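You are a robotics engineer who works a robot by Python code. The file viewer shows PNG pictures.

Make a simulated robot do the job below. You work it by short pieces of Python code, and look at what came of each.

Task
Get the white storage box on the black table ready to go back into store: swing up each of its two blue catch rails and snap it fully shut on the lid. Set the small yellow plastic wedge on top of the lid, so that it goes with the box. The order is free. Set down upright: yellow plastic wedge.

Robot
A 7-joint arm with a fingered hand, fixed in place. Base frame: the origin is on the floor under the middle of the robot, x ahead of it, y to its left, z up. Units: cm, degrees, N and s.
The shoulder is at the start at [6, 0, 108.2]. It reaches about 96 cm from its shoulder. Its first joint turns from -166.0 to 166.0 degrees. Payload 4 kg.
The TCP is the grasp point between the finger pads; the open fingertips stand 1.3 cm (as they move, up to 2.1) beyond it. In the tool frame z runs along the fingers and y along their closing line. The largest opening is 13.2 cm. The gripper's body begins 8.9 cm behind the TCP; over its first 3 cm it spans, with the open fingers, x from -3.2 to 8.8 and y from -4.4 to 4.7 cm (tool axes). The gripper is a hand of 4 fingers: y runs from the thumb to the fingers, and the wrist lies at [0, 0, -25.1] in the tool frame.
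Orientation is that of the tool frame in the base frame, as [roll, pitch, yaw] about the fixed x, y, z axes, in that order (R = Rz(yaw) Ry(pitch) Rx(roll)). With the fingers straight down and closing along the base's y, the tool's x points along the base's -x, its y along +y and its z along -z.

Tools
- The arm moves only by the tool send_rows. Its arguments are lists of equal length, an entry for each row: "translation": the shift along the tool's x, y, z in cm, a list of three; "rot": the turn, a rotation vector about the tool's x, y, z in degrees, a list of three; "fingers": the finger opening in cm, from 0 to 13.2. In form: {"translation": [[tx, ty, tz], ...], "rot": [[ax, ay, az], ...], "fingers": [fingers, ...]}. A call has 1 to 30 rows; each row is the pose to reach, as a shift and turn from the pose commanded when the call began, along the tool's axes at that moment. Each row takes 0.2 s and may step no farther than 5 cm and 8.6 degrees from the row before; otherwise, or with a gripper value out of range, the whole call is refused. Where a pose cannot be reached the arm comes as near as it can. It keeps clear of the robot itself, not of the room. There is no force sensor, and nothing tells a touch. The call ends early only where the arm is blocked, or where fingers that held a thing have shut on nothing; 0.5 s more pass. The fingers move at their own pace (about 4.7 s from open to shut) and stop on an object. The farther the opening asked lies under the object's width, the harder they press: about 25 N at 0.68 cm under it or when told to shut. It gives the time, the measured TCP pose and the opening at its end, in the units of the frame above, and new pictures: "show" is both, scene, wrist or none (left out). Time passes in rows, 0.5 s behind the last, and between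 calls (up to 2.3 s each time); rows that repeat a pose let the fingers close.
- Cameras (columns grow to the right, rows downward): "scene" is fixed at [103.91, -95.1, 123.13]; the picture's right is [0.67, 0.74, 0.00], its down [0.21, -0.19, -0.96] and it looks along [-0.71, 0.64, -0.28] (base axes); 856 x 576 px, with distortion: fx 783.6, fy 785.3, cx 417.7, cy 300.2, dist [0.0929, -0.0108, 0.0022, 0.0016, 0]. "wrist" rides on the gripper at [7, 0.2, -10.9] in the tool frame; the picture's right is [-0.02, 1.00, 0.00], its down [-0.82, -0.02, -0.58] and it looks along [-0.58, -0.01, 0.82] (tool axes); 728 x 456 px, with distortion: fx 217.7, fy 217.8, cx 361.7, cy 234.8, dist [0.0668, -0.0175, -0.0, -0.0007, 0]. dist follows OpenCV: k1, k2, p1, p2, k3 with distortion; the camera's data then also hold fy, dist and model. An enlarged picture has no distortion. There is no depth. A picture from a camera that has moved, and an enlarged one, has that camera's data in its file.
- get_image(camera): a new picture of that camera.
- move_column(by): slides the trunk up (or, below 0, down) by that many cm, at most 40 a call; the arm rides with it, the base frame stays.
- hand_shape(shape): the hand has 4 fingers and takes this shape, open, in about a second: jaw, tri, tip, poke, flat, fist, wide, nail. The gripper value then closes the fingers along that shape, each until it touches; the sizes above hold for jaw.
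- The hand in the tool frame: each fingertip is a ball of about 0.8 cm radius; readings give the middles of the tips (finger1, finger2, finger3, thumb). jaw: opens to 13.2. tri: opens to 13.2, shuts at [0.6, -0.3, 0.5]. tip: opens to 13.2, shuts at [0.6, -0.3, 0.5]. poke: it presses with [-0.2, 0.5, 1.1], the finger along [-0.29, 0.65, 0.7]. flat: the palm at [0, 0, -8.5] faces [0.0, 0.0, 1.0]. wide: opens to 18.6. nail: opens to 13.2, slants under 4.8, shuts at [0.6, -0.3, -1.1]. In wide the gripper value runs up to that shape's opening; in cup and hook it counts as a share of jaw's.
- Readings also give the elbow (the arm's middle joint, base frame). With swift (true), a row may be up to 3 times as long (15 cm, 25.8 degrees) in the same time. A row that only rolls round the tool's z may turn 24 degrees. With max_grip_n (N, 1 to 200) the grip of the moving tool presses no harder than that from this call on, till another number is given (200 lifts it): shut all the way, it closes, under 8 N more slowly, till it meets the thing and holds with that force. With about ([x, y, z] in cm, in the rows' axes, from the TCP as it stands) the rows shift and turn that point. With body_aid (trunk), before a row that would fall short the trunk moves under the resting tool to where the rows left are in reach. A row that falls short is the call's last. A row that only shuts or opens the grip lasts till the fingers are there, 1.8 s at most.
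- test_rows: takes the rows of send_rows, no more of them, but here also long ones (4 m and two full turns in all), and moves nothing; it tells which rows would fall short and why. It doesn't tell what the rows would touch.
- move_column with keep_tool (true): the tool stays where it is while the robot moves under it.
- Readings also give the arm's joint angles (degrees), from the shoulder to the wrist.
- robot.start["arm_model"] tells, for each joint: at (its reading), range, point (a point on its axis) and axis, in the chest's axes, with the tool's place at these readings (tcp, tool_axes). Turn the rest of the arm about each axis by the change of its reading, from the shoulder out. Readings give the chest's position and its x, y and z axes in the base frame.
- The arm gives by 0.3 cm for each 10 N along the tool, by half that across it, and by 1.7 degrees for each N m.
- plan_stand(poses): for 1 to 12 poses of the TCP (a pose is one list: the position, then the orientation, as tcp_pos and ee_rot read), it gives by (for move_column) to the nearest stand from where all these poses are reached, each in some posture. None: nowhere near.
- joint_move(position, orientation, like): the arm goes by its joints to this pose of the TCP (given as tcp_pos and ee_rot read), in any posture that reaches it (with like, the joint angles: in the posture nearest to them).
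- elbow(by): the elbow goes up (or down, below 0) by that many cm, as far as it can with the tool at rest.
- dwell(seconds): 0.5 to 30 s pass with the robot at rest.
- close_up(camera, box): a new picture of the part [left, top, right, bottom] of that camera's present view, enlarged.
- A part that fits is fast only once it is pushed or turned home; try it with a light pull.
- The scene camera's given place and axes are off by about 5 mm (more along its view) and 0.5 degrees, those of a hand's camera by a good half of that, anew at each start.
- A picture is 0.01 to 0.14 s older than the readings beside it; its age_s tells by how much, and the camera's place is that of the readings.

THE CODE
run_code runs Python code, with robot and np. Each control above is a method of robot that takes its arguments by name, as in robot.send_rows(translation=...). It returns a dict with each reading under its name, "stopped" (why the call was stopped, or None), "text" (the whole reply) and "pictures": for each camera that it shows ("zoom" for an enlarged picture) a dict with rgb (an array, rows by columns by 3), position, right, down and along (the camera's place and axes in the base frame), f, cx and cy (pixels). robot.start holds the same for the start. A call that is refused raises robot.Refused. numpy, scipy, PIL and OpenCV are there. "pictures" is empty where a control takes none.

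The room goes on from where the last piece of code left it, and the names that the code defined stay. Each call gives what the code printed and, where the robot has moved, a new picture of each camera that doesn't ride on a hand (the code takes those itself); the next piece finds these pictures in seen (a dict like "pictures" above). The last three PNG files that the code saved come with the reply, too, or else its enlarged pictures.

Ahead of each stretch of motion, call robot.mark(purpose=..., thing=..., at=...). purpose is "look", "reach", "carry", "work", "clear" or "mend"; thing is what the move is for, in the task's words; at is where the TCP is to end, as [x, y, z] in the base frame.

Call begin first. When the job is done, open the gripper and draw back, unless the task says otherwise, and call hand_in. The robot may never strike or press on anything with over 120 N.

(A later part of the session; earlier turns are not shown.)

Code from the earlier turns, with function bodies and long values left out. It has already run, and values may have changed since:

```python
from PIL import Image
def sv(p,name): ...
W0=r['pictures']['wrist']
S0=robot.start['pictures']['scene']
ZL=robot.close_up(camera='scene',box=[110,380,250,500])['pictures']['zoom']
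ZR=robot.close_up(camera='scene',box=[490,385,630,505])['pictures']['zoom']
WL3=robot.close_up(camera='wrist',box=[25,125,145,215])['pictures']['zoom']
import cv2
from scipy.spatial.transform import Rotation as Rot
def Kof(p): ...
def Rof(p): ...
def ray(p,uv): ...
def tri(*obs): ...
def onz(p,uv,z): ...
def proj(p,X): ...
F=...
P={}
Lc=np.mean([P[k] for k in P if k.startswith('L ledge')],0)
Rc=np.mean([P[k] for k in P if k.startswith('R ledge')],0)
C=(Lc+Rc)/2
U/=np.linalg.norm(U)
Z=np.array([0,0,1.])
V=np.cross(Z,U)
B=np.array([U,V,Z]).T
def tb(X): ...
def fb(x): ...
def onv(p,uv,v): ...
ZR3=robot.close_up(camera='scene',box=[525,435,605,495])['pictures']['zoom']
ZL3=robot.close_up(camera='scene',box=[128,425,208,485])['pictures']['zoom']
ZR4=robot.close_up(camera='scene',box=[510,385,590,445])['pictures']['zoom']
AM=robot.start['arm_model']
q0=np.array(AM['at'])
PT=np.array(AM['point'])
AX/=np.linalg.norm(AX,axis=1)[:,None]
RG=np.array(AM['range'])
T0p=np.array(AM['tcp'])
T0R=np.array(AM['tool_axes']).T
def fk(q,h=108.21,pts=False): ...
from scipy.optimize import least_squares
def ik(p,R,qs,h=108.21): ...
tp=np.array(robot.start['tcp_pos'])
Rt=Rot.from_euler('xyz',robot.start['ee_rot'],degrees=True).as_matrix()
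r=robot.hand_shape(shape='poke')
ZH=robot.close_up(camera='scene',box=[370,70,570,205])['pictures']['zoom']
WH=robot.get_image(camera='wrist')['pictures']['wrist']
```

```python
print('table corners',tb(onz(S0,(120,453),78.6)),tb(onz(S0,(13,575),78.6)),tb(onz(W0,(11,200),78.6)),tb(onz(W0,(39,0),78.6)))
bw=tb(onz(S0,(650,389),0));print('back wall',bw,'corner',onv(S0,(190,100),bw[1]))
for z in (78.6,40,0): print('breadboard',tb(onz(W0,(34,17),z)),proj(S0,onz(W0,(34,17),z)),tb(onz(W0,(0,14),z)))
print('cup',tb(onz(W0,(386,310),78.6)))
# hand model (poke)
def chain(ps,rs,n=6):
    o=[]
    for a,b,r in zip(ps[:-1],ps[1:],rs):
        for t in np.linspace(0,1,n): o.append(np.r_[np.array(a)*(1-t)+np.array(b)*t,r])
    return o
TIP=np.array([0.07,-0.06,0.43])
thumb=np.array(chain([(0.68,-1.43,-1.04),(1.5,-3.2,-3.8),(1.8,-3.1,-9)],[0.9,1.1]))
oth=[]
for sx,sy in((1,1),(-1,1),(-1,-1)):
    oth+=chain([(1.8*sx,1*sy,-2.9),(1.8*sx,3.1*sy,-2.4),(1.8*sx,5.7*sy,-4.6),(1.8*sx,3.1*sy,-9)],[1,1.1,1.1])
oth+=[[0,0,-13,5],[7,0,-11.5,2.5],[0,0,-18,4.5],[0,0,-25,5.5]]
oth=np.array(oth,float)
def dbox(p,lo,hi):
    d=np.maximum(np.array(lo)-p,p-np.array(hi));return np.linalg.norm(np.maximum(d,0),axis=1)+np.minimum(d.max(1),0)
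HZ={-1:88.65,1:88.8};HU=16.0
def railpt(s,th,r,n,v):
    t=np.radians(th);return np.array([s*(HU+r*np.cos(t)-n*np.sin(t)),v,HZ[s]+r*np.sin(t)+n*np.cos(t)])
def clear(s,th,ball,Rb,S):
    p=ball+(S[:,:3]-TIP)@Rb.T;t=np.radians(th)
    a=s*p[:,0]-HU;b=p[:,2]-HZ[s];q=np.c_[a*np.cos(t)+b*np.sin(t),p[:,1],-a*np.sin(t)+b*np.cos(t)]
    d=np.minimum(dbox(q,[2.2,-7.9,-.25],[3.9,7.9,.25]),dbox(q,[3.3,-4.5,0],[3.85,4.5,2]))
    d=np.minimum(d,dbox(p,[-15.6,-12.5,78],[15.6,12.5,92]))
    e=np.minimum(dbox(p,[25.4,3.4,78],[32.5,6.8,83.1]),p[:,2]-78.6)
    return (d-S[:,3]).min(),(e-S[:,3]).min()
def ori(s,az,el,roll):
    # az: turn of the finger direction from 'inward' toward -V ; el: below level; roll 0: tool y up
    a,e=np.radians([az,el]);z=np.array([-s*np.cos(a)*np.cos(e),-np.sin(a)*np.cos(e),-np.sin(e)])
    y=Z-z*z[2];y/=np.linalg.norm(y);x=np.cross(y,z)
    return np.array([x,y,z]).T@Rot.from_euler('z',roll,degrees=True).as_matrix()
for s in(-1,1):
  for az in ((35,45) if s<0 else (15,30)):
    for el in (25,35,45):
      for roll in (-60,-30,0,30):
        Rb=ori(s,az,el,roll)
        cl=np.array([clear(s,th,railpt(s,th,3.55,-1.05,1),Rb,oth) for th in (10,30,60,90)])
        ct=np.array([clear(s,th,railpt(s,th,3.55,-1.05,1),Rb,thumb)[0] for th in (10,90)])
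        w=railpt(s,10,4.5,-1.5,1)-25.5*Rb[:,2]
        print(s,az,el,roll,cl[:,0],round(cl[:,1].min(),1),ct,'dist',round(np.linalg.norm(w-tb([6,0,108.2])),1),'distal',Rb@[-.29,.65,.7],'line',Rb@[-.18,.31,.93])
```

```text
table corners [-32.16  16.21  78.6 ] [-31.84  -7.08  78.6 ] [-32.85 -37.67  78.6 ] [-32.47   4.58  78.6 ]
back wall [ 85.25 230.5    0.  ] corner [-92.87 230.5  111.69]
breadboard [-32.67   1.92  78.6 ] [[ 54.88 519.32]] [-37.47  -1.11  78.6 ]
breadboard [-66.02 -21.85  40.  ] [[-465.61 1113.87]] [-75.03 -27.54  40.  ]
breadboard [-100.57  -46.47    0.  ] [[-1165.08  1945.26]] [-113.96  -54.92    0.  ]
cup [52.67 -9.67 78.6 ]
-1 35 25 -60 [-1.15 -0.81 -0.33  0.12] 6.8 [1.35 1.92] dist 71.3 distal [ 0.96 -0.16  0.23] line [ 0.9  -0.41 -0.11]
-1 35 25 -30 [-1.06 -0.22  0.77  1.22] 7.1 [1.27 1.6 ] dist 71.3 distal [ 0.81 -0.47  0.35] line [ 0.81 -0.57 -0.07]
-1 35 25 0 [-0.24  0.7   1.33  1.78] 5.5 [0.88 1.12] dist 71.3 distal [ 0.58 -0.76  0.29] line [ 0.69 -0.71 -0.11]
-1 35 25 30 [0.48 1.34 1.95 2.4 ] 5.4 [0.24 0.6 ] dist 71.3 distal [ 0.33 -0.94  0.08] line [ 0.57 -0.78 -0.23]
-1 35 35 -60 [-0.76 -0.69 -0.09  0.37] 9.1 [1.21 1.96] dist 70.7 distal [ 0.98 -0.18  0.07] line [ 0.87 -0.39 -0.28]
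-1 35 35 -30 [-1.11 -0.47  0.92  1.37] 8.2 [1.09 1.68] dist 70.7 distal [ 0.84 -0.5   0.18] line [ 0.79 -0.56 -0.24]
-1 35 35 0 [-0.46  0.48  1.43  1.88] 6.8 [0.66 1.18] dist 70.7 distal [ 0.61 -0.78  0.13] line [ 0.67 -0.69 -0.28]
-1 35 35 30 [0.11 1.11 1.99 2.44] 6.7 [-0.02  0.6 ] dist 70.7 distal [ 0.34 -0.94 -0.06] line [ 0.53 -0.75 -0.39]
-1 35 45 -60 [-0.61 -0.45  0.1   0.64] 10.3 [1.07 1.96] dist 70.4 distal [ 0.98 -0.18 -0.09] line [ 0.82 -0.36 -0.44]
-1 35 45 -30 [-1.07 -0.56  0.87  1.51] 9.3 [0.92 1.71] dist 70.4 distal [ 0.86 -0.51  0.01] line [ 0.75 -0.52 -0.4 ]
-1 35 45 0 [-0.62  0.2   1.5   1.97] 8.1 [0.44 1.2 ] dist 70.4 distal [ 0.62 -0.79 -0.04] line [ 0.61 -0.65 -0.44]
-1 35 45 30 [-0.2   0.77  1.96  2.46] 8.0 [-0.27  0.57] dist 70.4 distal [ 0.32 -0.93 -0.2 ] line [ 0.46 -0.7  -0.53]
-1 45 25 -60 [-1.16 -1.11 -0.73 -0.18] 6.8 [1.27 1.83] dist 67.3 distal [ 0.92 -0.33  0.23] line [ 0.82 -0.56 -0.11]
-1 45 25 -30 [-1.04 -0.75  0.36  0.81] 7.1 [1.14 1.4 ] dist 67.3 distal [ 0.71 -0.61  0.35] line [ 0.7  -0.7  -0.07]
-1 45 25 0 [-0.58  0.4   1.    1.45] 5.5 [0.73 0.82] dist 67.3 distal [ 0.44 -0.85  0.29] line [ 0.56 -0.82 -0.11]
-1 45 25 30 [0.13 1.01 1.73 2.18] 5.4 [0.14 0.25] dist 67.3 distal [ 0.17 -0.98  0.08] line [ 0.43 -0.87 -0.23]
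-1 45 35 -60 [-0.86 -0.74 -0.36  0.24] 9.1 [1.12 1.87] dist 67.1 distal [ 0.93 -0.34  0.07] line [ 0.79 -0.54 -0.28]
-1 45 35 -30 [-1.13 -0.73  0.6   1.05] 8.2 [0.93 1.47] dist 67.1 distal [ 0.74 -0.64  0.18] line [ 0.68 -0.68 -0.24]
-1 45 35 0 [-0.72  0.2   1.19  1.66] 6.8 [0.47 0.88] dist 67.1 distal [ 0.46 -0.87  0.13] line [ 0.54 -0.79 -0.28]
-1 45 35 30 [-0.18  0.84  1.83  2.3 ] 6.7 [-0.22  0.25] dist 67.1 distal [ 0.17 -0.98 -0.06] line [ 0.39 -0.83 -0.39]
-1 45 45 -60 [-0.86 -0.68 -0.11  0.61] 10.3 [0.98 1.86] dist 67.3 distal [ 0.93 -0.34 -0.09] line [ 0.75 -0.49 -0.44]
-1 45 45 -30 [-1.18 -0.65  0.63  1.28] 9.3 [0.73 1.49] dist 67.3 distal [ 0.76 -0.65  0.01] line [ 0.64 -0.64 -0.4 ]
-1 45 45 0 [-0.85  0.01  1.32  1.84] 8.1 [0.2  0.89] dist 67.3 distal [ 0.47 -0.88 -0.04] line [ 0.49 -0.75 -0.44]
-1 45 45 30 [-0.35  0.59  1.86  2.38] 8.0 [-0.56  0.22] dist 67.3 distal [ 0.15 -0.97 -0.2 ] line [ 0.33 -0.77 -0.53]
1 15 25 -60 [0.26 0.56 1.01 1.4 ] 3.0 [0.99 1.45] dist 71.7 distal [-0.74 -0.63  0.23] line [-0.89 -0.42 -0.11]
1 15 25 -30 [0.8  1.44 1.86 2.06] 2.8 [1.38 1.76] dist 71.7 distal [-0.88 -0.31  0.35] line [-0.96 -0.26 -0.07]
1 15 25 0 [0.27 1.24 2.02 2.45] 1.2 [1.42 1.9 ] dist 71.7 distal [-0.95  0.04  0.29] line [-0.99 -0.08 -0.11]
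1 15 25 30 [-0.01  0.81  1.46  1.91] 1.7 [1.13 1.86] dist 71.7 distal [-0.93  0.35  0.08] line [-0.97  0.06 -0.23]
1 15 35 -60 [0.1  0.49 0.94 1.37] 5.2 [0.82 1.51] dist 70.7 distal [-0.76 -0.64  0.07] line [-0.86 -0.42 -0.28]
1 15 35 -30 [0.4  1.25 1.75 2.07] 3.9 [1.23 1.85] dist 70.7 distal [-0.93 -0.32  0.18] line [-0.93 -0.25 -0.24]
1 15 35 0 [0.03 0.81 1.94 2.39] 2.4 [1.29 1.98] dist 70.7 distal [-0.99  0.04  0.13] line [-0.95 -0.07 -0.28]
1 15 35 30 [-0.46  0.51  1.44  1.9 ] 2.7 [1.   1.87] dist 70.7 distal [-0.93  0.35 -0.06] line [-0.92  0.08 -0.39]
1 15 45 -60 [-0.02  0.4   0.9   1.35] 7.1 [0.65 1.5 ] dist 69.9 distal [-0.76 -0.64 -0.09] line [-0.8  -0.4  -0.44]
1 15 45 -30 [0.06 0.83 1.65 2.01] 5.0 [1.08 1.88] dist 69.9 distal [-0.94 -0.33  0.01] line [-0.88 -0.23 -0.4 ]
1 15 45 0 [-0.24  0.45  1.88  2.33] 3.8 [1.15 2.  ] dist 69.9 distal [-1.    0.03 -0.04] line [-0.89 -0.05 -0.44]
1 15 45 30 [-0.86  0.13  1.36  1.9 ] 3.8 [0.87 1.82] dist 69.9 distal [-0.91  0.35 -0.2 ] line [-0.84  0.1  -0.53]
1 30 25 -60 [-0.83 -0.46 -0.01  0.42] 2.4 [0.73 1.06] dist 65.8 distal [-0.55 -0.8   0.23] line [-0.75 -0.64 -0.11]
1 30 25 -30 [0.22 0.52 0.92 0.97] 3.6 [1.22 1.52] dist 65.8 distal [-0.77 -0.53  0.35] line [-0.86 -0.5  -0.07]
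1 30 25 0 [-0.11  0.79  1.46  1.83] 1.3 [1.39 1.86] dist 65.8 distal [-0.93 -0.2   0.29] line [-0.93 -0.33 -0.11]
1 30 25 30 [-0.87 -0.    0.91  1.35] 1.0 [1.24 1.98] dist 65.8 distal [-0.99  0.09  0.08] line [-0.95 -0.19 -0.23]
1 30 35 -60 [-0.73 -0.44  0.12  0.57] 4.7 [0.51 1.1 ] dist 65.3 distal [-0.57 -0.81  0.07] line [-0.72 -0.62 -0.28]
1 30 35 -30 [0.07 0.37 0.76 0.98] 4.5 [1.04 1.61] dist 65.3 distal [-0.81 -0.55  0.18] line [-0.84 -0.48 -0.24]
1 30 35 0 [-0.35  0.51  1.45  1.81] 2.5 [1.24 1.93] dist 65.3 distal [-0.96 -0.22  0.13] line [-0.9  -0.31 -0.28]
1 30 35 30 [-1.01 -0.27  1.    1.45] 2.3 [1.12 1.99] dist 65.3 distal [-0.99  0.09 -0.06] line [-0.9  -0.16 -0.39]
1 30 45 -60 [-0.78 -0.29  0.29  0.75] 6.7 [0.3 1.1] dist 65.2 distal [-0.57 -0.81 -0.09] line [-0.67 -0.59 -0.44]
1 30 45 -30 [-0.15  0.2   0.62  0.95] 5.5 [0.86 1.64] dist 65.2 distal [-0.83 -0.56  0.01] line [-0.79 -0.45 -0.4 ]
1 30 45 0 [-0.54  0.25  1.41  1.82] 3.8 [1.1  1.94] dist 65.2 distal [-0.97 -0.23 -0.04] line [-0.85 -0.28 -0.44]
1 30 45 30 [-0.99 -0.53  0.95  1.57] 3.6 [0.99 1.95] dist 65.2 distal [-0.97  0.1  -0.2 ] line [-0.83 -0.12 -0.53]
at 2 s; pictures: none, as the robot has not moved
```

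```python
def path(s,v0,v1,ths=(10,20,30,45,60,75,90)):
    return [(th,railpt(s,th,np.interp(th,[10,60],[3.95,3.55]),-1.05,np.interp(th,[10,70],[v0,v1]))) for th in ths]
for s,v0,v1,cands in ((-1,5,3,[(40,e,r) for e in(25,35) for r in(-30,-15,0,15,30)]),(1,2,2,[(22,e,r) for e in(30,38) for r in(-40,-25,-10)])):
  for az,el,roll in cands:
    Rb=ori(s,az,el,roll);pp=path(s,v0,v1)
    cl=np.array([clear(s,th,b,Rb,oth) for th,b in pp]);ct=np.array([clear(s,th,b,Rb,thumb)[0] for th,b in pp])
    pre=railpt(s,10,5.5,-1.6,v0+1);Rw=B@Rb
    q,e=ik(fb(pre)-Rw@TIP,Rw,np.array([70,60,0,50,40,40,-130.]) if s<0 else np.array([20,60,0,50,-40,40,70.]))
    print(s,az,el,roll,cl[:,0],round(cl[:,1].min(),1),round(ct.min(),2),'d',round(np.linalg.norm(pre-25.5*Rb[:,2]-tb([6,0,108.2])),1),q.round(),round(e,2))
```

```text
-1 40 25 -30 [0.14 0.13 0.24 0.45 0.58 0.81 1.02] 7.1 1.44 d 66.4 [  96.   75.   17.   51.   52.   73. -150.] 0.0
-1 40 25 -15 [0.35 0.45 0.58 0.75 0.86 1.08 1.3 ] 6.2 1.25 d 66.4 [  95.   75.   15.   51.   53.   74. -136.] 0.0
-1 40 25 0 [0.58 0.71 0.84 1.05 1.16 1.39 1.61] 5.6 0.97 d 66.4 [  95.   75.   13.   51.   55.   74. -121.] 0.0
-1 40 25 15 [0.91 1.03 1.16 1.37 1.5  1.73 1.96] 5.4 0.66 d 66.4 [  94.   75.   11.   51.   56.   75. -106.] 0.0
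-1 40 25 30 [1.23 1.36 1.48 1.69 1.84 2.06 2.29] 5.5 0.29 d 66.4 [ 93.  74.  10.  51.  58.  75. -92.] 0.0
-1 40 35 -30 [0.2  0.27 0.39 0.57 0.75 0.98 1.2 ] 8.3 1.3 d 65.8 [  92.   70.   12.   54.   48.   69. -146.] 0.0
-1 40 35 -15 [0.41 0.53 0.66 0.87 1.01 1.23 1.46] 7.4 1.08 d 65.8 [  92.   70.   10.   54.   50.   70. -132.] 0.0
-1 40 35 0 [0.7  0.8  0.92 1.12 1.31 1.53 1.76] 6.9 0.79 d 65.8 [  91.   70.    8.   54.   51.   70. -117.] 0.0
-1 40 35 15 [0.95 0.97 1.17 1.41 1.62 1.85 2.08] 6.6 0.45 d 65.8 [  90.   70.    6.   54.   53.   71. -103.] 0.0
-1 40 35 30 [0.81 1.07 1.45 1.7  1.91 2.14 2.37] 6.7 0.07 d 65.8 [ 89.  70.   5.  54.  54.  72. -88.] 0.0
1 22 30 -40 [0.65 0.7  0.76 0.85 0.96 1.11 1.23] 4.7 1.38 d 67.4 [  8.  75. -14.  46. -46.  79.  78.] 0.0
1 22 30 -25 [0.78 1.19 1.29 1.38 1.5  1.68 1.77] 3.3 1.55 d 67.4 [  7.  75. -16.  46. -45.  78.  93.] 0.0
1 22 30 -10 [0.53 0.88 1.3  1.64 1.75 1.95 2.1 ] 2.3 1.64 d 67.4 [  6.  75. -18.  46. -43.  77. 107.] 0.0
1 22 38 -40 [0.53 0.59 0.65 0.75 0.87 1.05 1.2 ] 5.5 1.28 d 66.8 [ 10.  71. -10.  49. -43.  75.  76.] 0.0
1 22 38 -25 [0.47 0.87 1.21 1.31 1.43 1.63 1.77] 4.2 1.46 d 66.8 [ 10.  71. -12.  49. -41.  74.  90.] 0.0
1 22 38 -10 [0.24 0.63 0.99 1.57 1.69 1.9  2.08] 3.3 1.55 d 66.8 [  9.  71. -15.  49. -39.  74. 104.] 0.0
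at 2 s; pictures: none, as the robot has not moved
```

```python
from scipy.spatial.transform import Slerp
from math import comb
CMD={'p':np.array([39.57,-28.645,111.62]),'R':Rt.copy()}
def bez(ps,t):
    n=len(ps)-1;return sum(comb(n,i)*(1-t)**(n-i)*t**i*np.array(p,float) for i,p in enumerate(ps))
def ease(t,a=0.25):
    v=1/(1-a)
    return np.where(t<a,v*t*t/(2*a),np.where(t>1-a,1-v*(1-t)**2/(2*a),v*(t-a/2)))
def curve(ctrl,Rend,n,Rf=None):
    ps=[CMD['p']]+list(ctrl);ts=np.linspace(0,1,400);X=np.array([bez(ps,t) for t in ts])
    L=np.r_[0,np.cumsum(np.linalg.norm(np.diff(X,axis=0),axis=1))];L/=L[-1]
    sl=Slerp([0,1],Rot.from_matrix([CMD['R'],Rend]));out=[]
    for e in ease(np.arange(1,n+1)/n):
        e=min(float(e),1);out.append((bez(ps,np.interp(e,L,ts)),Rf(e) if Rf else sl(e).as_matrix()))
    return out
def rows(poses,f):
    R0,p0=CMD['R'],CMD['p'];f=np.broadcast_to(f,len(poses))
    return dict(translation=[(R0.T@(p-p0)).round(4).tolist() for p,R in poses],rot=[Rot.from_matrix(R0.T@R).as_rotvec(degrees=True).round(4).tolist() for p,R in poses],fingers=[float(x) for x in f])
def steps(poses):
    pp=[(CMD['p'],CMD['R'])]+list(poses)
    return max(np.linalg.norm(a[0]-b[0]) for a,b in zip(pp,pp[1:])),max(np.degrees(Rot.from_matrix(a[1].T@b[1]).magnitude()) for a,b in zip(pp,pp[1:]))
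def meas(r): return np.array(r['tcp_pos']),Rot.from_euler('xyz',r['ee_rot'],degrees=True).as_matrix()
def go(poses,f,**kw):
    r=robot.send_rows(**rows(poses,f),**kw)
    CMD['p'],CMD['R']=np.array(poses[-1][0]),np.array(poses[-1][1])
    p,R=meas(r);print(r['text']);print('STOPPED',r['stopped'],'err(box)',(p-CMD['p'])@B,Rot.from_matrix(R@CMD['R'].T).as_rotvec(degrees=True)@B,'thumb(box)',tb(p+R@np.array(r['fingertips'][3])))
    return r
RbL=ori(-1,40,32,-5);RL=B@RbL
preL=np.array([-22.3,6.0,88.0])
posesA=curve([fb([-18,24,108]),fb([-27,10,92]),fb(preL)-RL@TIP],RL,16)
print(steps(posesA))
print([np.round(clear(-1,10,tb(p+R@TIP),B.T@R,np.vstack([oth,thumb,np.r_[TIP,.8]]))[0],1) for p,R in posesA])
print(robot.test_rows(**rows(posesA+[(fb(b)-RL@TIP,RL) for th,b in path(-1,5,3)],13.2))['text'])
```

```text
(np.float64(4.126623812673968), np.float64(7.988308664995585))
[np.float64(21.5), np.float64(21.3), np.float64(20.8), np.float64(20.0), np.float64(18.8), np.float64(17.2), np.float64(15.3), np.float64(13.0), np.float64(10.3), np.float64(7.8), np.float64(6.4), np.float64(5.4), np.float64(3.3), np.float64(2.5), np.float64(2.0), np.float64(1.8)]
every row is in reach
fingertips at the last pose, as now bent (base frame): [[32.9, -60.9, 94.9], [33.2, -64.5, 95.0], [32.2, -64.7, 93.4], [35.3, -62.5, 92.2]]
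at 2 s; pictures: scene
```

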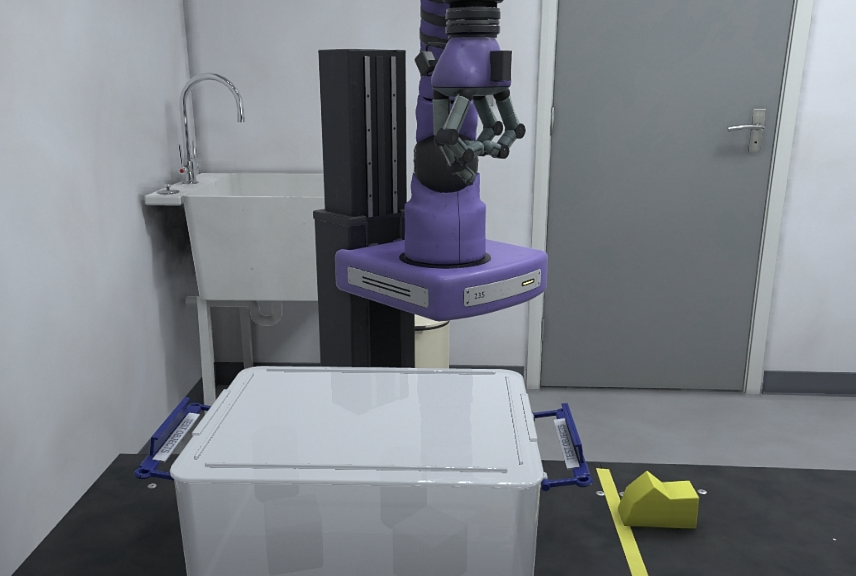

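```python
def mark(purpose,thing,p): robot.mark(purpose=purpose,thing=thing,at=[round(float(x),1) for x in p])
mark('reach','blue catch rail',posesA[-1][0])
r=go(posesA,13.2,show='wrist');W1=r['pictures']['wrist']
def big(p,n='w0.png'): Image.fromarray(p['rgb']).resize((1456,912),Image.LANCZOS).save(n)
big(W1)
def over(p,pts,name,balls=()):
    im=np.ascontiguousarray(p['rgb'].copy())
    for X in pts:
        u=proj(p,X)[0];cv2.drawMarker(im,(int(round(u[0])),int(round(u[1]))),(255,0,0),cv2.MARKER_CROSS,9,1)
    for X in balls:
        u=proj(p,X)[0];d=(X-p['position'])@p['along'];cv2.circle(im,(int(u[0]),int(u[1])),int(.8*p['f']/d),(0,255,0),1)
    Image.fromarray(im).save(name)
def tips(r):
    p,R=meas(r);return p+np.array(r['fingertips'])@R.T
Z1=robot.close_up(camera='scene',box=[90,375,250,490])['pictures']['zoom']
Lp=[P[k] for k in P if k.startswith('L ')]
over(Z1,Lp,'a.png',tips(r))
W1z=robot.close_up(camera='wrist',box=[300,90,560,260])['pictures']['zoom'];over(W1z,Lp,'b.png',tips(r))
```

```text
time_s: 5.3
tcp_pos: [29.09, -64.19, 88.27]
ee_rot: [122.2, 4.5, 97.9]
finger_gap: 0.0
shape: poke
fingertips: [[1.79, 1.13, -3.24], [-1.83, 1.14, -3.24], [-1.82, -1.24, -3.35], [-0.02, -0.01, 0.54]]
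joint angles: [87.3, 71.6, -2.6, 51.1, 63.1, 76.9, -125.7]
elbow: [7.41, -36.39, 116.24]
joints allow a turn about the tool's z of: [300.0, -50.0]
trunk travel left (down, up): [-52.7, 6.3]
chest position: [0.0, -0.05, 108.21]
chest axes: [[1.0, 0.0003, -0.0001], [-0.0003, 1.0, 0.0001], [0.0001, -0.0001, 1.0]]
STOPPED None err(box) [-0.05  0.03 -0.01] [-0.15  0.24  0.23] thumb(box) [-22.31   5.89  87.98]
at 5 s; pictures: scene, w0.png, a.png, b.png
```

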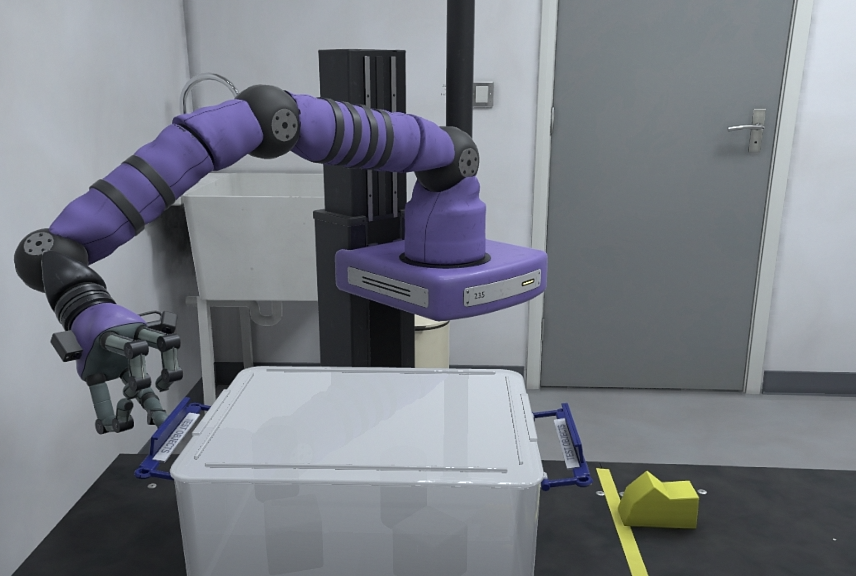

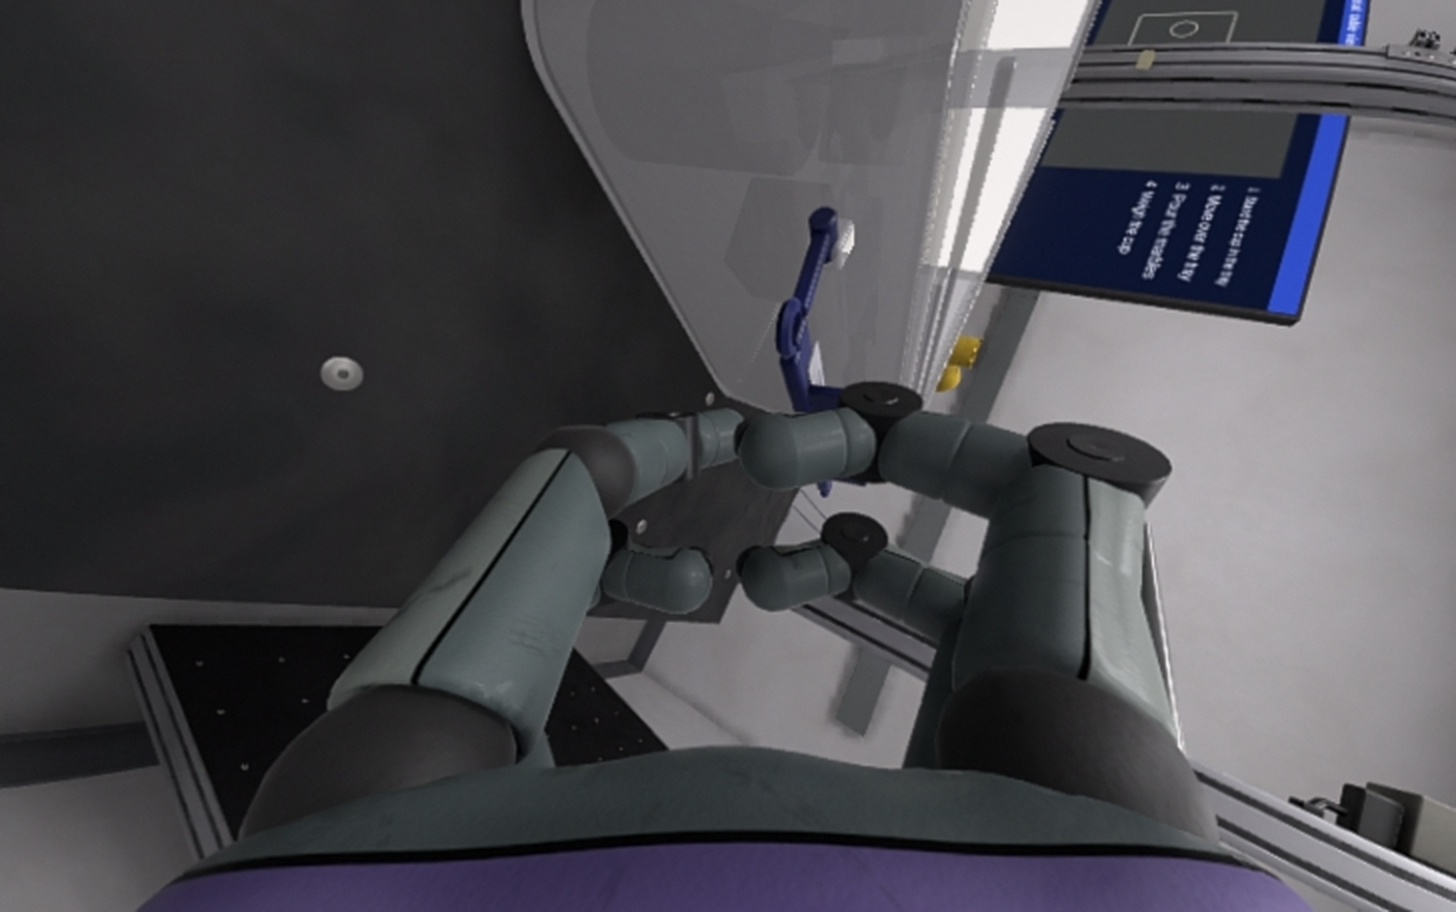

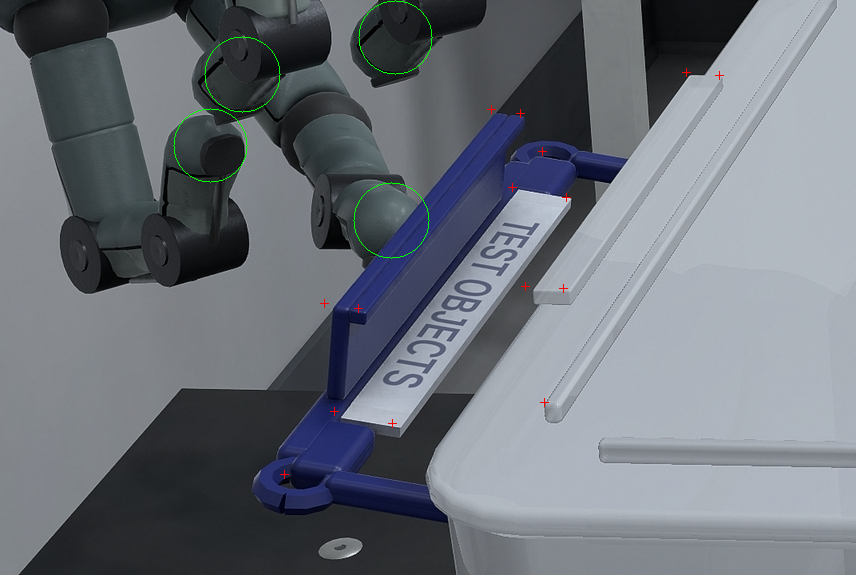

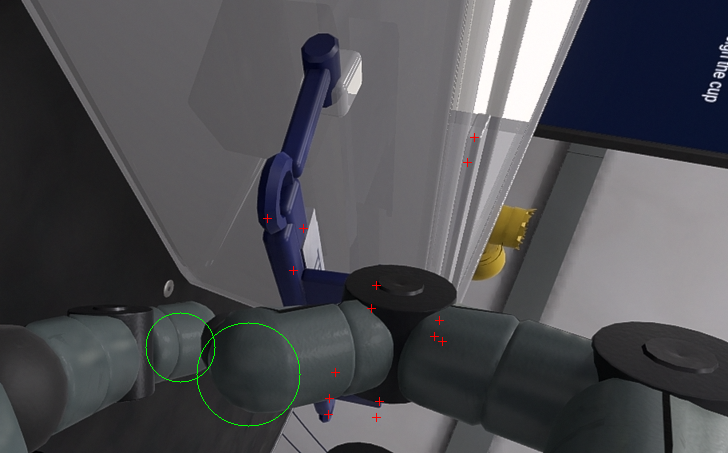

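```python
r1=r
ZH0=robot.close_up(camera='scene',box=[350,40,590,202])['pictures']['zoom']
Z1b=robot.close_up(camera='scene',box=[105,360,215,435])['pictures']['zoom'];sv(Z1b,'a.png');print(proj(Z1b,tips(r1)))
W1b=robot.close_up(camera='wrist',box=[360,95,520,205])['pictures']['zoom'];sv(W1b,'b.png')
W1c=robot.close_up(camera='wrist',box=[290,190,480,320])['pictures']['zoom'];over(W1c,[],'c.png',tips(r1));print(proj(W1c,tips(r1)))
```

```text
[[457.47 169.56]
 [222.84 226.39]
 [174.48 335.46]
 [451.91 450.97]]
[[363.2  144.42]
 [355.82 347.95]
 [193.1  356.41]
 [275.58 108.7 ]]
at 5 s; pictures: a.png, b.png, c.png
```

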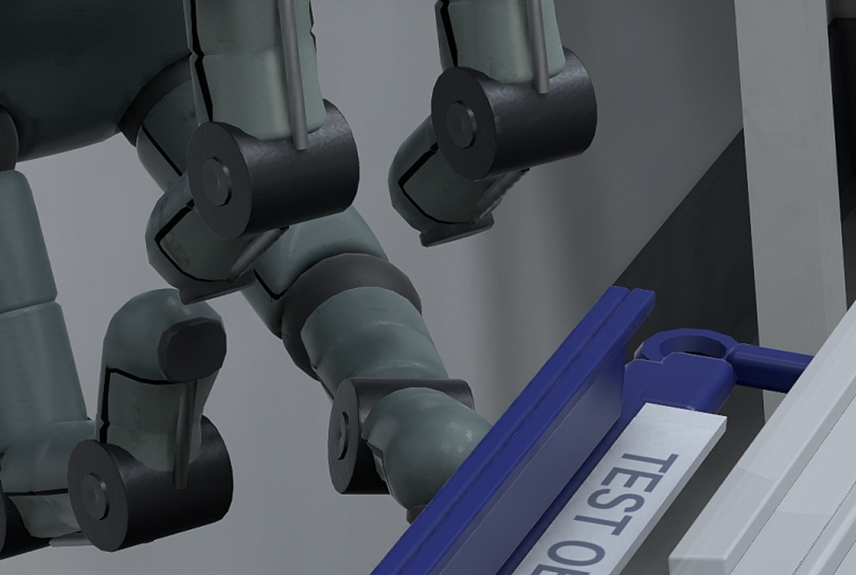

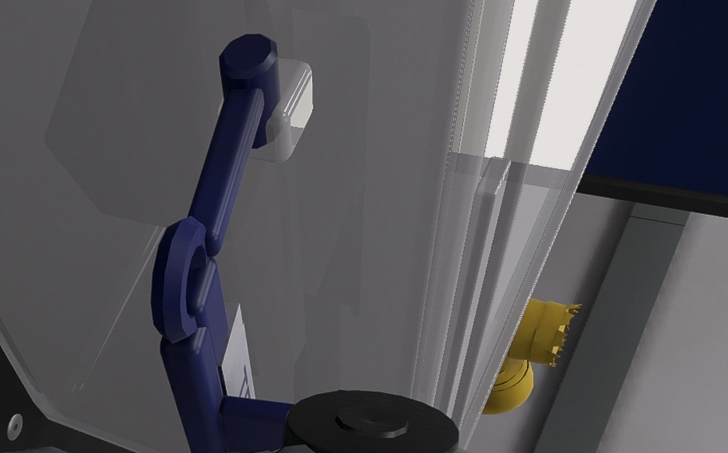

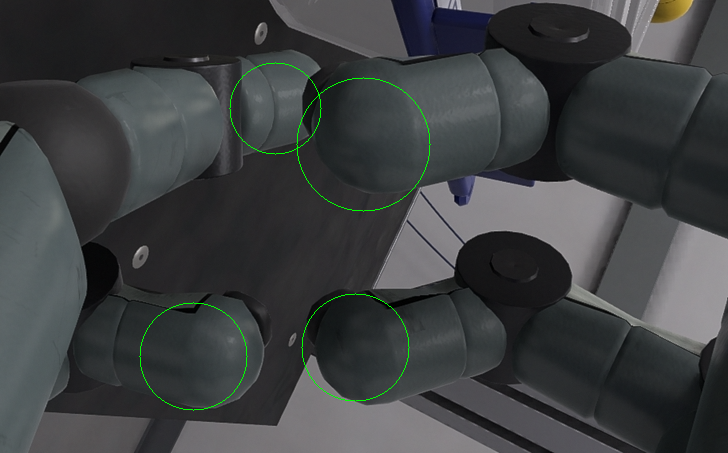

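```python
G={k:list(v) for k,v in F.items()}
G['L ring far'].append((W1b,(183,279)));G['L label far-in'].append((W1b,(239,303)))
G['screwL']=[(ZL,(297,502)),(W0,(99.3,5.8)),(W1,(171,186.4))]
G['screwL2']=[(WL3,(194,379)),(W1c,(292,339))]
known=[(ZH0,uv,X,3) for uv,X in zip([(538,462),(619,471),(303,514),(223,503)],tips(robot.start))]
T1=tips(r1)
known+=[(Z1b,uv,X,5) for uv,X in zip([(446,178),(204,234),(163,346),(442,461)],T1)]
known+=[(W1c,uv,X,6) for uv,X in zip([(382,126),(371,347),(208,352),(290,100)],T1)]
def isw(p): return np.linalg.norm(np.array(p['position'])-S0['position'])>5
def corr(p,x=None):
    x=XC if x is None else x
    d=x[6:] if isw(p) else x[:6];R=Rof(p);q=dict(p);q['position']=np.array(p['position'])+R@d[:3]
    R2=R@Rot.from_rotvec(np.radians(d[3:])).as_matrix();q['right'],q['down'],q['along']=R2.T;return q
keys=list(G)
def res(x):
    o=list(x/np.array([.4,.4,.7,.4,.4,.4,.25,.25,.3,.3,.3,.3]));Q={}
    for k in keys:
        ob=[(corr(p,x),uv) for p,uv in G[k]];X,_=tri(*ob);Q[k]=X
        for p,uv in ob:o+=list((proj(p,X)[0]-uv)/(0.6 if p['f']<300 else 2.5))
    for p,uv,X,s in known:o+=list((proj(corr(p,x),X)[0]-uv)/s)
    for grp,s in (([k for k in keys if 'ledge' in k],.05),(['screwL','screwL2','screw1','screw3','tape end l','tape end r'],.12)):
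        z=np.array([Q[k][2] for k in grp]);o+=list((z-z.mean())/s)
    res.Q=Q;return np.array(o)
s=least_squares(res,np.zeros(12));XC=s.x;print(XC,np.sqrt(np.mean(s.fun**2)),np.abs(s.fun).max());res(XC);Q=res.Q
for k in keys:print(k.ljust(22),tb(Q[k]))
for v in(7.5,7.8,8.1):print('L hinge',onv(corr(W1b),(249,56),v))
for v in(-7.4,-7.7,-8):print('R hinge',onv(corr(ZR3),(241,503),v))
```

```text
[-0.3   0.19 -0.27  0.13  0.39  0.31 -0.22  0.25  0.28  0.44  0.38  0.28] 0.4352063820796501 1.8004742703891679
L label far-in         [-18.01   5.19  89.01]
L label far-out        [-19.11   5.14  89.22]
L label near-in        [-18.04  -4.8   88.99]
L label near-out       [-19.11  -4.79  89.18]
L ring far             [-19.23   7.38  89.03]
L ring near            [-19.22  -6.87  89.02]
L ledge far out        [-15.29   5.13  91.84]
L ledge far in         [-14.64   5.17  91.77]
L ledge near out       [-15.32  -4.83  91.8 ]
L ledge near in        [-14.66  -4.77  91.75]
L hook top far out     [-19.21   4.63  91.17]
L lip far in           [-18.65   4.7   91.05]
L hook top near out    [-19.26  -4.34  91.13]
L lip near in          [-18.66  -4.3   91.02]
L rib near             [-13.54  -9.25  91.8 ]
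rib front left         [-12.33 -10.51  91.78]
R label far-in         [18.36  5.1  89.05]
R label far-out        [19.43  5.05 89.24]
R label near-in        [18.34 -4.91 89.03]
R label near-out       [19.41 -4.92 89.23]
R ring far             [19.46  7.26 89.17]
R ring near            [19.5  -6.89 89.04]
R ledge far out        [15.61  5.1  91.82]
R ledge far in         [14.97  5.12 91.81]
R ledge near out       [15.59 -4.98 91.83]
R ledge near in        [14.95 -4.89 91.78]
R hook top far out     [19.59  4.52 91.16]
R hook top near out    [19.57 -4.38 91.15]
w peak far             [28.36  6.75 82.78]
w peak near            [28.38  3.45 82.77]
w end top far          [32.7   6.71 81.83]
w end top near         [32.74  3.48 81.79]
w valley far           [29.93  6.68 81.57]
w valley near          [29.94  3.45 81.56]
w toe far              [25.64  6.76 78.32]
w toe near             [25.66  3.48 78.34]
tape end l             [24.92 15.39 78.33]
tape end r             [26.34 15.23 78.31]
screw1                 [24.41  9.88 78.29]
screw3                 [35.55 10.96 78.31]
screwL                 [-25.59   9.65  78.27]
screwL2                [-26.55 -31.45  78.25]
L hinge [-15.74   7.5   88.44]
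L hinge [-16.04   7.8   88.6 ]
L hinge [-16.34   8.1   88.75]
R hinge [16.18 -7.4  88.46]
R hinge [16.14 -7.7  88.63]
R hinge [16.1 -8.  88.8]
at 5 s; pictures: none, as the robot has not moved
```

```python
C=fb([0.15,0.12,0]);HU=16.05;HZ={-1:88.6,1:88.6}
def arc(s,v0,v1,ths):
    return [railpt(s,th,np.interp(th,[10,60],[3.9,3.55]),-1.05,np.interp(th,[10,70],[v0,v1])) for th in ths]
bl=[np.array([-21.9,5.7,87.9]),np.array([-21.0,5.4,87.8]),np.array([-20.25,5.1,87.9])]+arc(-1,5,3,[14,25,36,47,58,68,76,82,87,90])
poses=[(fb(b)-RL@TIP,RL) for b in bl];print(np.array(bl))
mark('work','blue catch rail',poses[-1][0])
r=go(poses,13.2,show='wrist');W2=r['pictures']['wrist']
Lq=[Q[k] for k in Q if k.startswith('L ledge') or 'rib' in k]
Z2=robot.close_up(camera='scene',box=[130,375,290,490])['pictures']['zoom'];over(corr(Z2),Lq,'a.png',tips(r)[3:])
W2z=robot.close_up(camera='wrist',box=[250,110,470,260])['pictures']['zoom'];sv(W2z,'b.png')
```

```text
[[-21.9    5.7   87.9 ]
 [-21.     5.4   87.8 ]
 [-20.25   5.1   87.9 ]
 [-20.06   4.87  88.52]
 [-19.93   4.5   89.25]
 [-19.68   4.13  89.94]
 [-19.3    3.77  90.55]
 [-18.83   3.4   91.07]
 [-18.35   3.07  91.5 ]
 [-17.93   3.    91.79]
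 [-17.58   3.    91.97]
 [-17.28   3.    92.09]
 [-17.1    3.    92.15]]
time_s: 8.6
tcp_pos: [34.77, -62.62, 92.48]
ee_rot: [122.3, 4.4, 97.9]
finger_gap: 0.0
shape: poke
fingertips: [[1.79, 1.13, -3.24], [-1.83, 1.14, -3.24], [-1.82, -1.24, -3.35], [-0.02, -0.01, 0.54]]
joint angles: [81.7, 64.9, -2.9, 58.0, 65.4, 73.2, -123.9]
elbow: [10.63, -34.81, 120.55]
joints allow a turn about the tool's z of: [290.0, -50.0]
trunk travel left (down, up): [-52.7, 6.3]
chest position: [0.1, -0.02, 108.24]
chest axes: [[1.0, -0.0046, -0.0011], [0.0046, 1.0, 0.0001], [0.0011, -0.0001, 1.0]]
STOPPED None err(box) [-0.27  0.01  0.05] [-0.01  0.26  0.22] thumb(box) [-17.33   2.86  92.19]
at 9 s; pictures: scene, a.png, b.png
```

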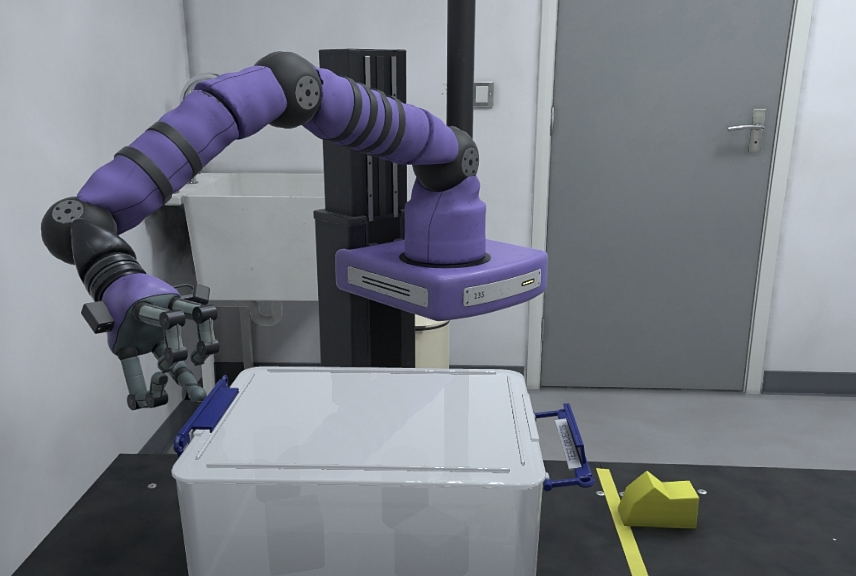

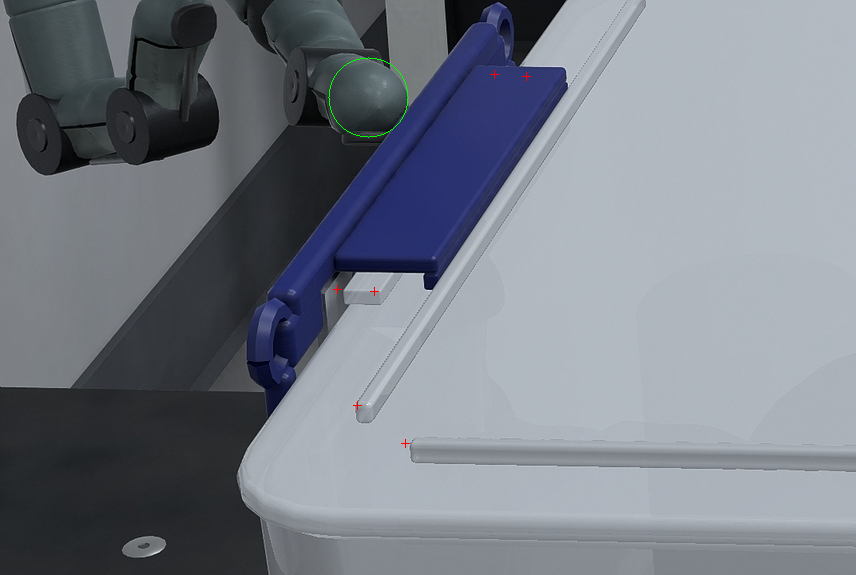

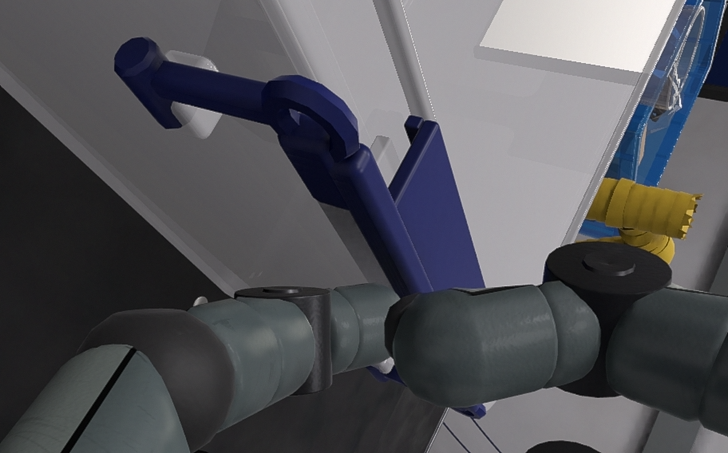

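```python
r2=r
Z3=robot.close_up(camera='scene',box=[165,410,240,462])['pictures']['zoom'];sv(Z3,'a.png')
W3=robot.close_up(camera='wrist',box=[275,112,405,195])['pictures']['zoom'];sv(W3,'b.png')
Z3r=robot.close_up(camera='scene',box=[490,385,630,505])['pictures']['zoom'];sv(Z3r,'c.png')
```

```text
at 9 s; pictures: a.png, b.png, c.png
```

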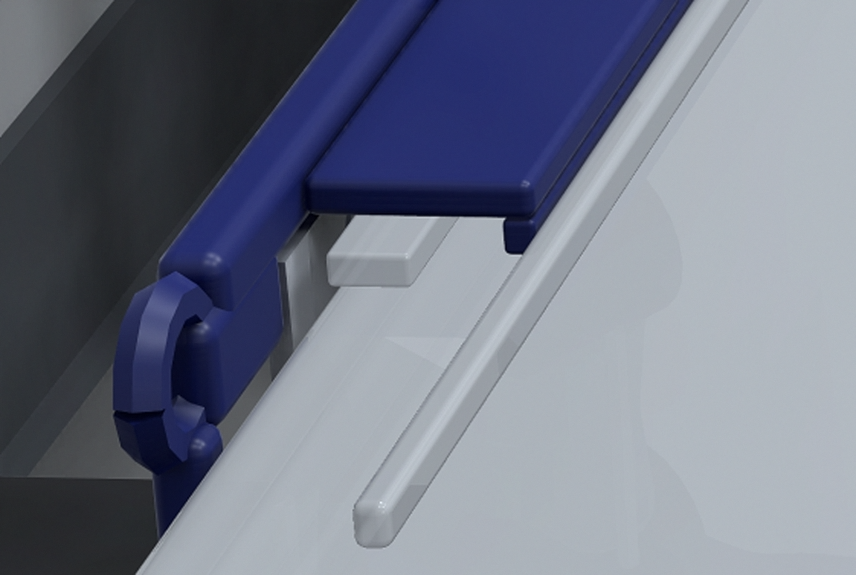

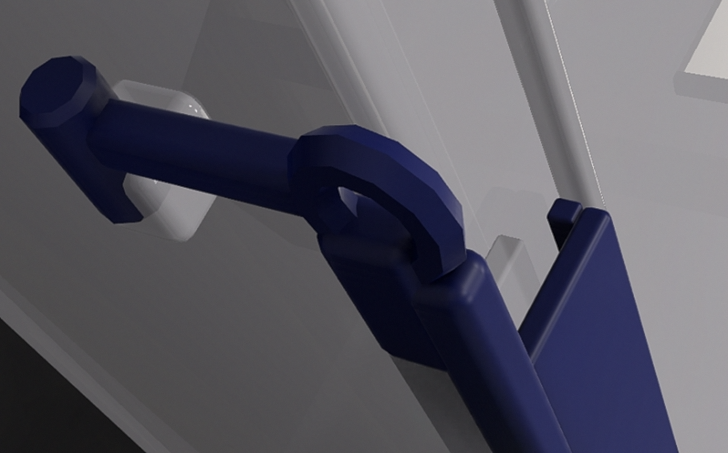

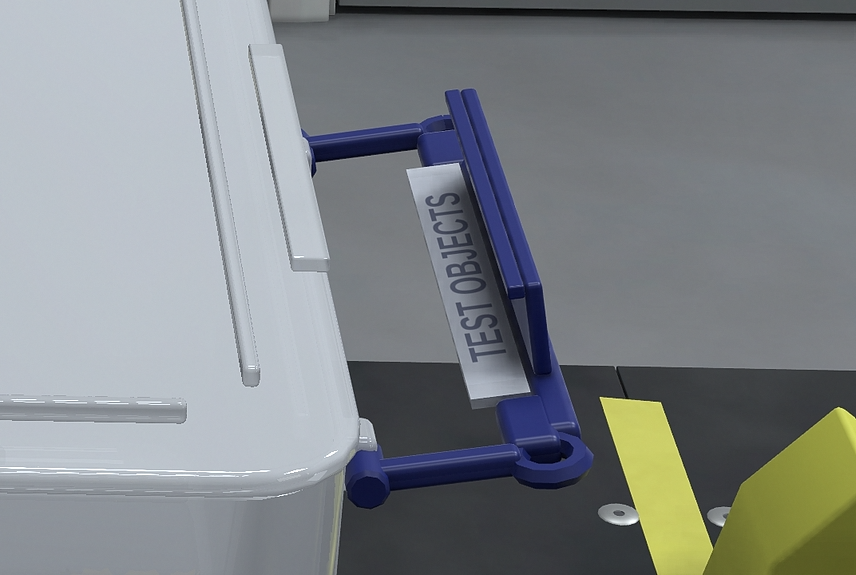

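```python
def ang(p,a,b,v):
    A,Bb=onv(corr(p),a,v),onv(corr(p),b,v);d=Bb-A;return A,Bb,round(np.degrees(np.arctan2(d[2],d[0])),1)
print('hook lower edge',ang(Z3,(318,213),(530,218),-4.5))
print('ledge lower',ang(Z3,(330,285),(410,287),-5))
print('label edge',ang(Z3,(292,352),(286,262),-5))
print('arm',ang(W3,(103,134),(302,177),7.15))
print('hinge->ring',ang(W3,(51,91),(380,205),7.5))
print('hook far',ang(W3,(533,366),(610,213),4.5))
ZLb=robot.close_up(camera='scene',box=[110,380,250,500])['pictures']['zoom'];sv(ZLb,'a.png')
def shift(a,b,uv,h=25,m=30):
    x,y=uv;A=cv2.cvtColor(a['rgb'],cv2.COLOR_RGB2GRAY)[y-h:y+h,x-h:x+h];Bb=cv2.cvtColor(b['rgb'],cv2.COLOR_RGB2GRAY)[max(y-h-m,0):y+h+m,x-h-m:x+h+m]
    s=cv2.matchTemplate(Bb,A,cv2.TM_CCOEFF_NORMED);_,mx,_,l=cv2.minMaxLoc(s);return l[0]-m,l[1]+max(y-h-m,0)-(y-h),round(mx,2)
print([shift(ZL,ZLb,uv) for uv in((501,370),(552,406),(297,502))],[shift(ZR,Z3r,uv) for uv in((260,50),(302,260),(242,375),(358,485),(618,514))])
```

```text
hook lower edge (array([-15.56,  -4.5 ,  91.94]), array([-13.79,  -4.5 ,  91.92]), np.float64(-0.4))
ledge lower (array([-15.33,  -5.  ,  91.53]), array([-14.67,  -5.  ,  91.53]), np.float64(-0.5))
label edge (array([-15.7 ,  -5.  ,  90.92]), array([-15.68,  -5.  ,  91.73]), np.float64(88.7))
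arm (array([-15.95,   7.15,  88.87]), array([-15.91,   7.15,  91.05]), np.float64(89.2))
hinge->ring (array([-15.88,   7.5 ,  88.48]), array([-16.23,   7.5 ,  92.15]), np.float64(95.3))
hook far (array([-15.59,   4.5 ,  92.28]), array([-13.76,   4.5 ,  92.25]), np.float64(-1.1))
[(7, 2, 0.91), (8, 2, 0.95), (0, 0, 1.0)] [(6, 0, 0.98), (8, 1, 0.98), (9, 1, 0.94), (10, 1, 0.95), (0, 0, 1.0)]
at 9 s; pictures: a.png
```

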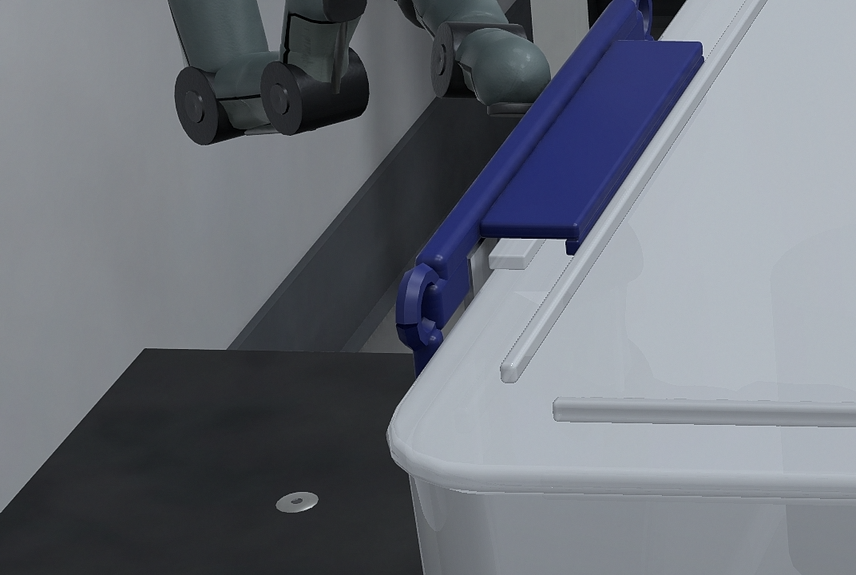

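```python
C=fb([0.15,0,0])
poses=curve([fb([-19,4,93.5]),fb([-18.5,6,97.5])],RL,4)
mark('clear','blue catch rail',poses[-1][0])
r=go(poses,13.2);r3=r
Z4=robot.close_up(camera='scene',box=[165,410,240,462])['pictures']['zoom'];sv(Z4,'a.png')
print([shift(Z3,Z4,uv,h=35) for uv in((520,215),(160,350),(370,270),(375,505))])
RbR=ori(1,24,35,-25);RR=B@RbR
preR=np.array([22.3,4.0,88.0])
def Rf(e): return B@ori(-1,40+(156-40)*e,32+3*e+30*np.sin(np.pi*e),-5-20*e)
print(np.abs(Rf(1)-RR).max())
posesB=curve([fb([-12,8,104]),fb([22,7,106]),fb([27,6,95]),fb(preR)-RR@TIP],RR,24,Rf)
print(steps(posesB))
q=np.array(r['joint angles'])
for p,R in posesB:
    q,e=ik(p,R,q);print(tb(p),q.round(),round(e,2),np.round(clear(1,10,tb(p+R@TIP),B.T@R,np.vstack([oth,thumb,np.r_[TIP,.8]])),1))
print(robot.test_rows(**rows(posesB+[(fb(b)-RR@TIP,RR) for b in arc(1,3,2,[10,40,70,90])],13.2))['text'])
print([np.round(clear(1,th,b,RbR,oth),1) for th,b in path(1,3,2)])
```

```text
time_s: 10.6
tcp_pos: [32.35, -61.12, 97.52]
ee_rot: [122.3, 4.4, 97.9]
finger_gap: 0.0
shape: poke
fingertips: [[1.79, 1.13, -3.24], [-1.83, 1.14, -3.24], [-1.82, -1.24, -3.35], [-0.02, -0.01, 0.54]]
joint angles: [83.8, 57.3, -3.1, 64.4, 64.1, 75.4, -123.8]
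elbow: [9.47, -33.13, 125.04]
joints allow a turn about the tool's z of: [300.0, -50.0]
trunk travel left (down, up): [-52.7, 6.3]
chest position: [-0.04, 0.03, 108.27]
chest axes: [[1.0, -0.0006, 0.0], [0.0006, 1.0, 0.0], [0.0, 0.0, 1.0]]
STOPPED None err(box) [ 0.03 -0.06  0.02] [-0.01  0.26  0.22] thumb(box) [-18.13   5.64  97.23]
[(0, 0, 1.0), (0, 0, 1.0), (0, 0, 1.0), (0, 0, 0.99)]
3.191891195797325e-16
(np.float64(2.873209330835897), np.float64(7.18467358623386))
[-18.33   6.05  97.66] [  84.   56.   -3.   66.   64.   75. -124.] 0.0 [ 5.1 15.8]
[-17.78   6.18  98.11] [  83.   54.   -4.   69.   64.   72. -124.] 0.0 [ 5.3 16.4]
[-16.79   6.36  98.74] [  81.   50.   -5.   74.   65.   68. -123.] 0.0 [ 5.6 17.3]
[-15.29   6.55  99.47] [  78.   45.   -6.   81.   65.   62. -121.] 0.0 [ 6.1 18.4]
[-13.27   6.73 100.21] [  73.   40.   -7.   87.   64.   55. -118.] 0.0 [ 6.8 19.7]
[-10.74   6.88 100.91] [  67.   35.  -10.   92.   63.   48. -110.] 0.0 [ 7.6 21. ]
[ -7.92   6.98 101.47] [ 59.  31. -13.  96.  58.  41. -99.] 0.0 [ 8.3 21.7]
[ -5.08   7.05 101.86] [ 50.  29. -18.  98.  52.  36. -85.] 0.0 [ 8.7 22.1]
[ -2.22   7.07 102.11] [ 40.  29. -24.  98.  46.  34. -70.] 0.0 [ 8.9 22.3]
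[  0.66   7.07 102.22] [ 30.  29. -31.  98.  40.  34. -56.] 0.0 [ 9.  22.4]
[  3.53   7.03 102.19] [ 21.  31. -37.  97.  36.  34. -43.] 0.0 [ 9.  22.4]
[  6.4    6.97 102.01] [ 13.  33. -43.  96.  33.  35. -31.] 0.0 [ 8.8 22.2]
[  9.25   6.89 101.68] [  5.  36. -48.  95.  32.  35. -20.] 0.0 [ 8.5 21.9]
[ 12.07   6.77 101.15] [ -2.  40. -53.  94.  31.  36.  -9.] 0.0 [ 7.9 21.2]
[ 14.84   6.61 100.41] [ -8.  45. -58.  93.  30.  37.   1.] 0.0 [ 7.2 19. ]
[17.52  6.42 99.39] [-13.  51. -62.  90.  30.  39.  12.] 0.0 [ 6.4 16.8]
[20.02  6.16 98.01] [-17.  58. -66.  86.  30.  42.  22.] 0.0 [ 5.8 14.5]
[22.15  5.81 96.13] [-19.  67. -70.  80.  29.  47.  33.] 0.0 [ 4.5 12. ]
[23.45  5.39 93.89] [-19.  74. -72.  74.  28.  52.  43.] 0.0 [3.7 9.5]
[23.76  4.98 91.81] [-18.  80. -74.  67.  27.  57.  51.] 0.0 [3.3 7.3]
[23.48  4.63 90.2 ] [-16.  84. -75.  62.  27.  62.  56.] 0.0 [2.6 5.6]
[23.03  4.37 89.12] [-14.  87. -76.  58.  26.  65.  59.] 0.0 [2.1 4.4]
[22.69  4.21 88.51] [-13.  89. -77.  55.  25.  67.  61.] 0.0 [1.8 3.6]
[22.56  4.16 88.32] [-12.  89. -77.  54.  25.  68.  62.] 0.0 [1.8 3.4]
every row is in reach
fingertips at the last pose, as now bent (base frame): [[63.3, -36.8, 94.5], [59.9, -36.5, 95.8], [59.4, -35.0, 94.1], [60.2, -38.9, 92.1]]
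[array([0.6, 4.2]), array([1. , 4.7]), array([1.1, 5.3]), array([1.2, 6.1]), array([1.3, 6.8]), array([1.5, 7.6]), array([1.6, 8.3])]
at 11 s; pictures: scene, a.png
```

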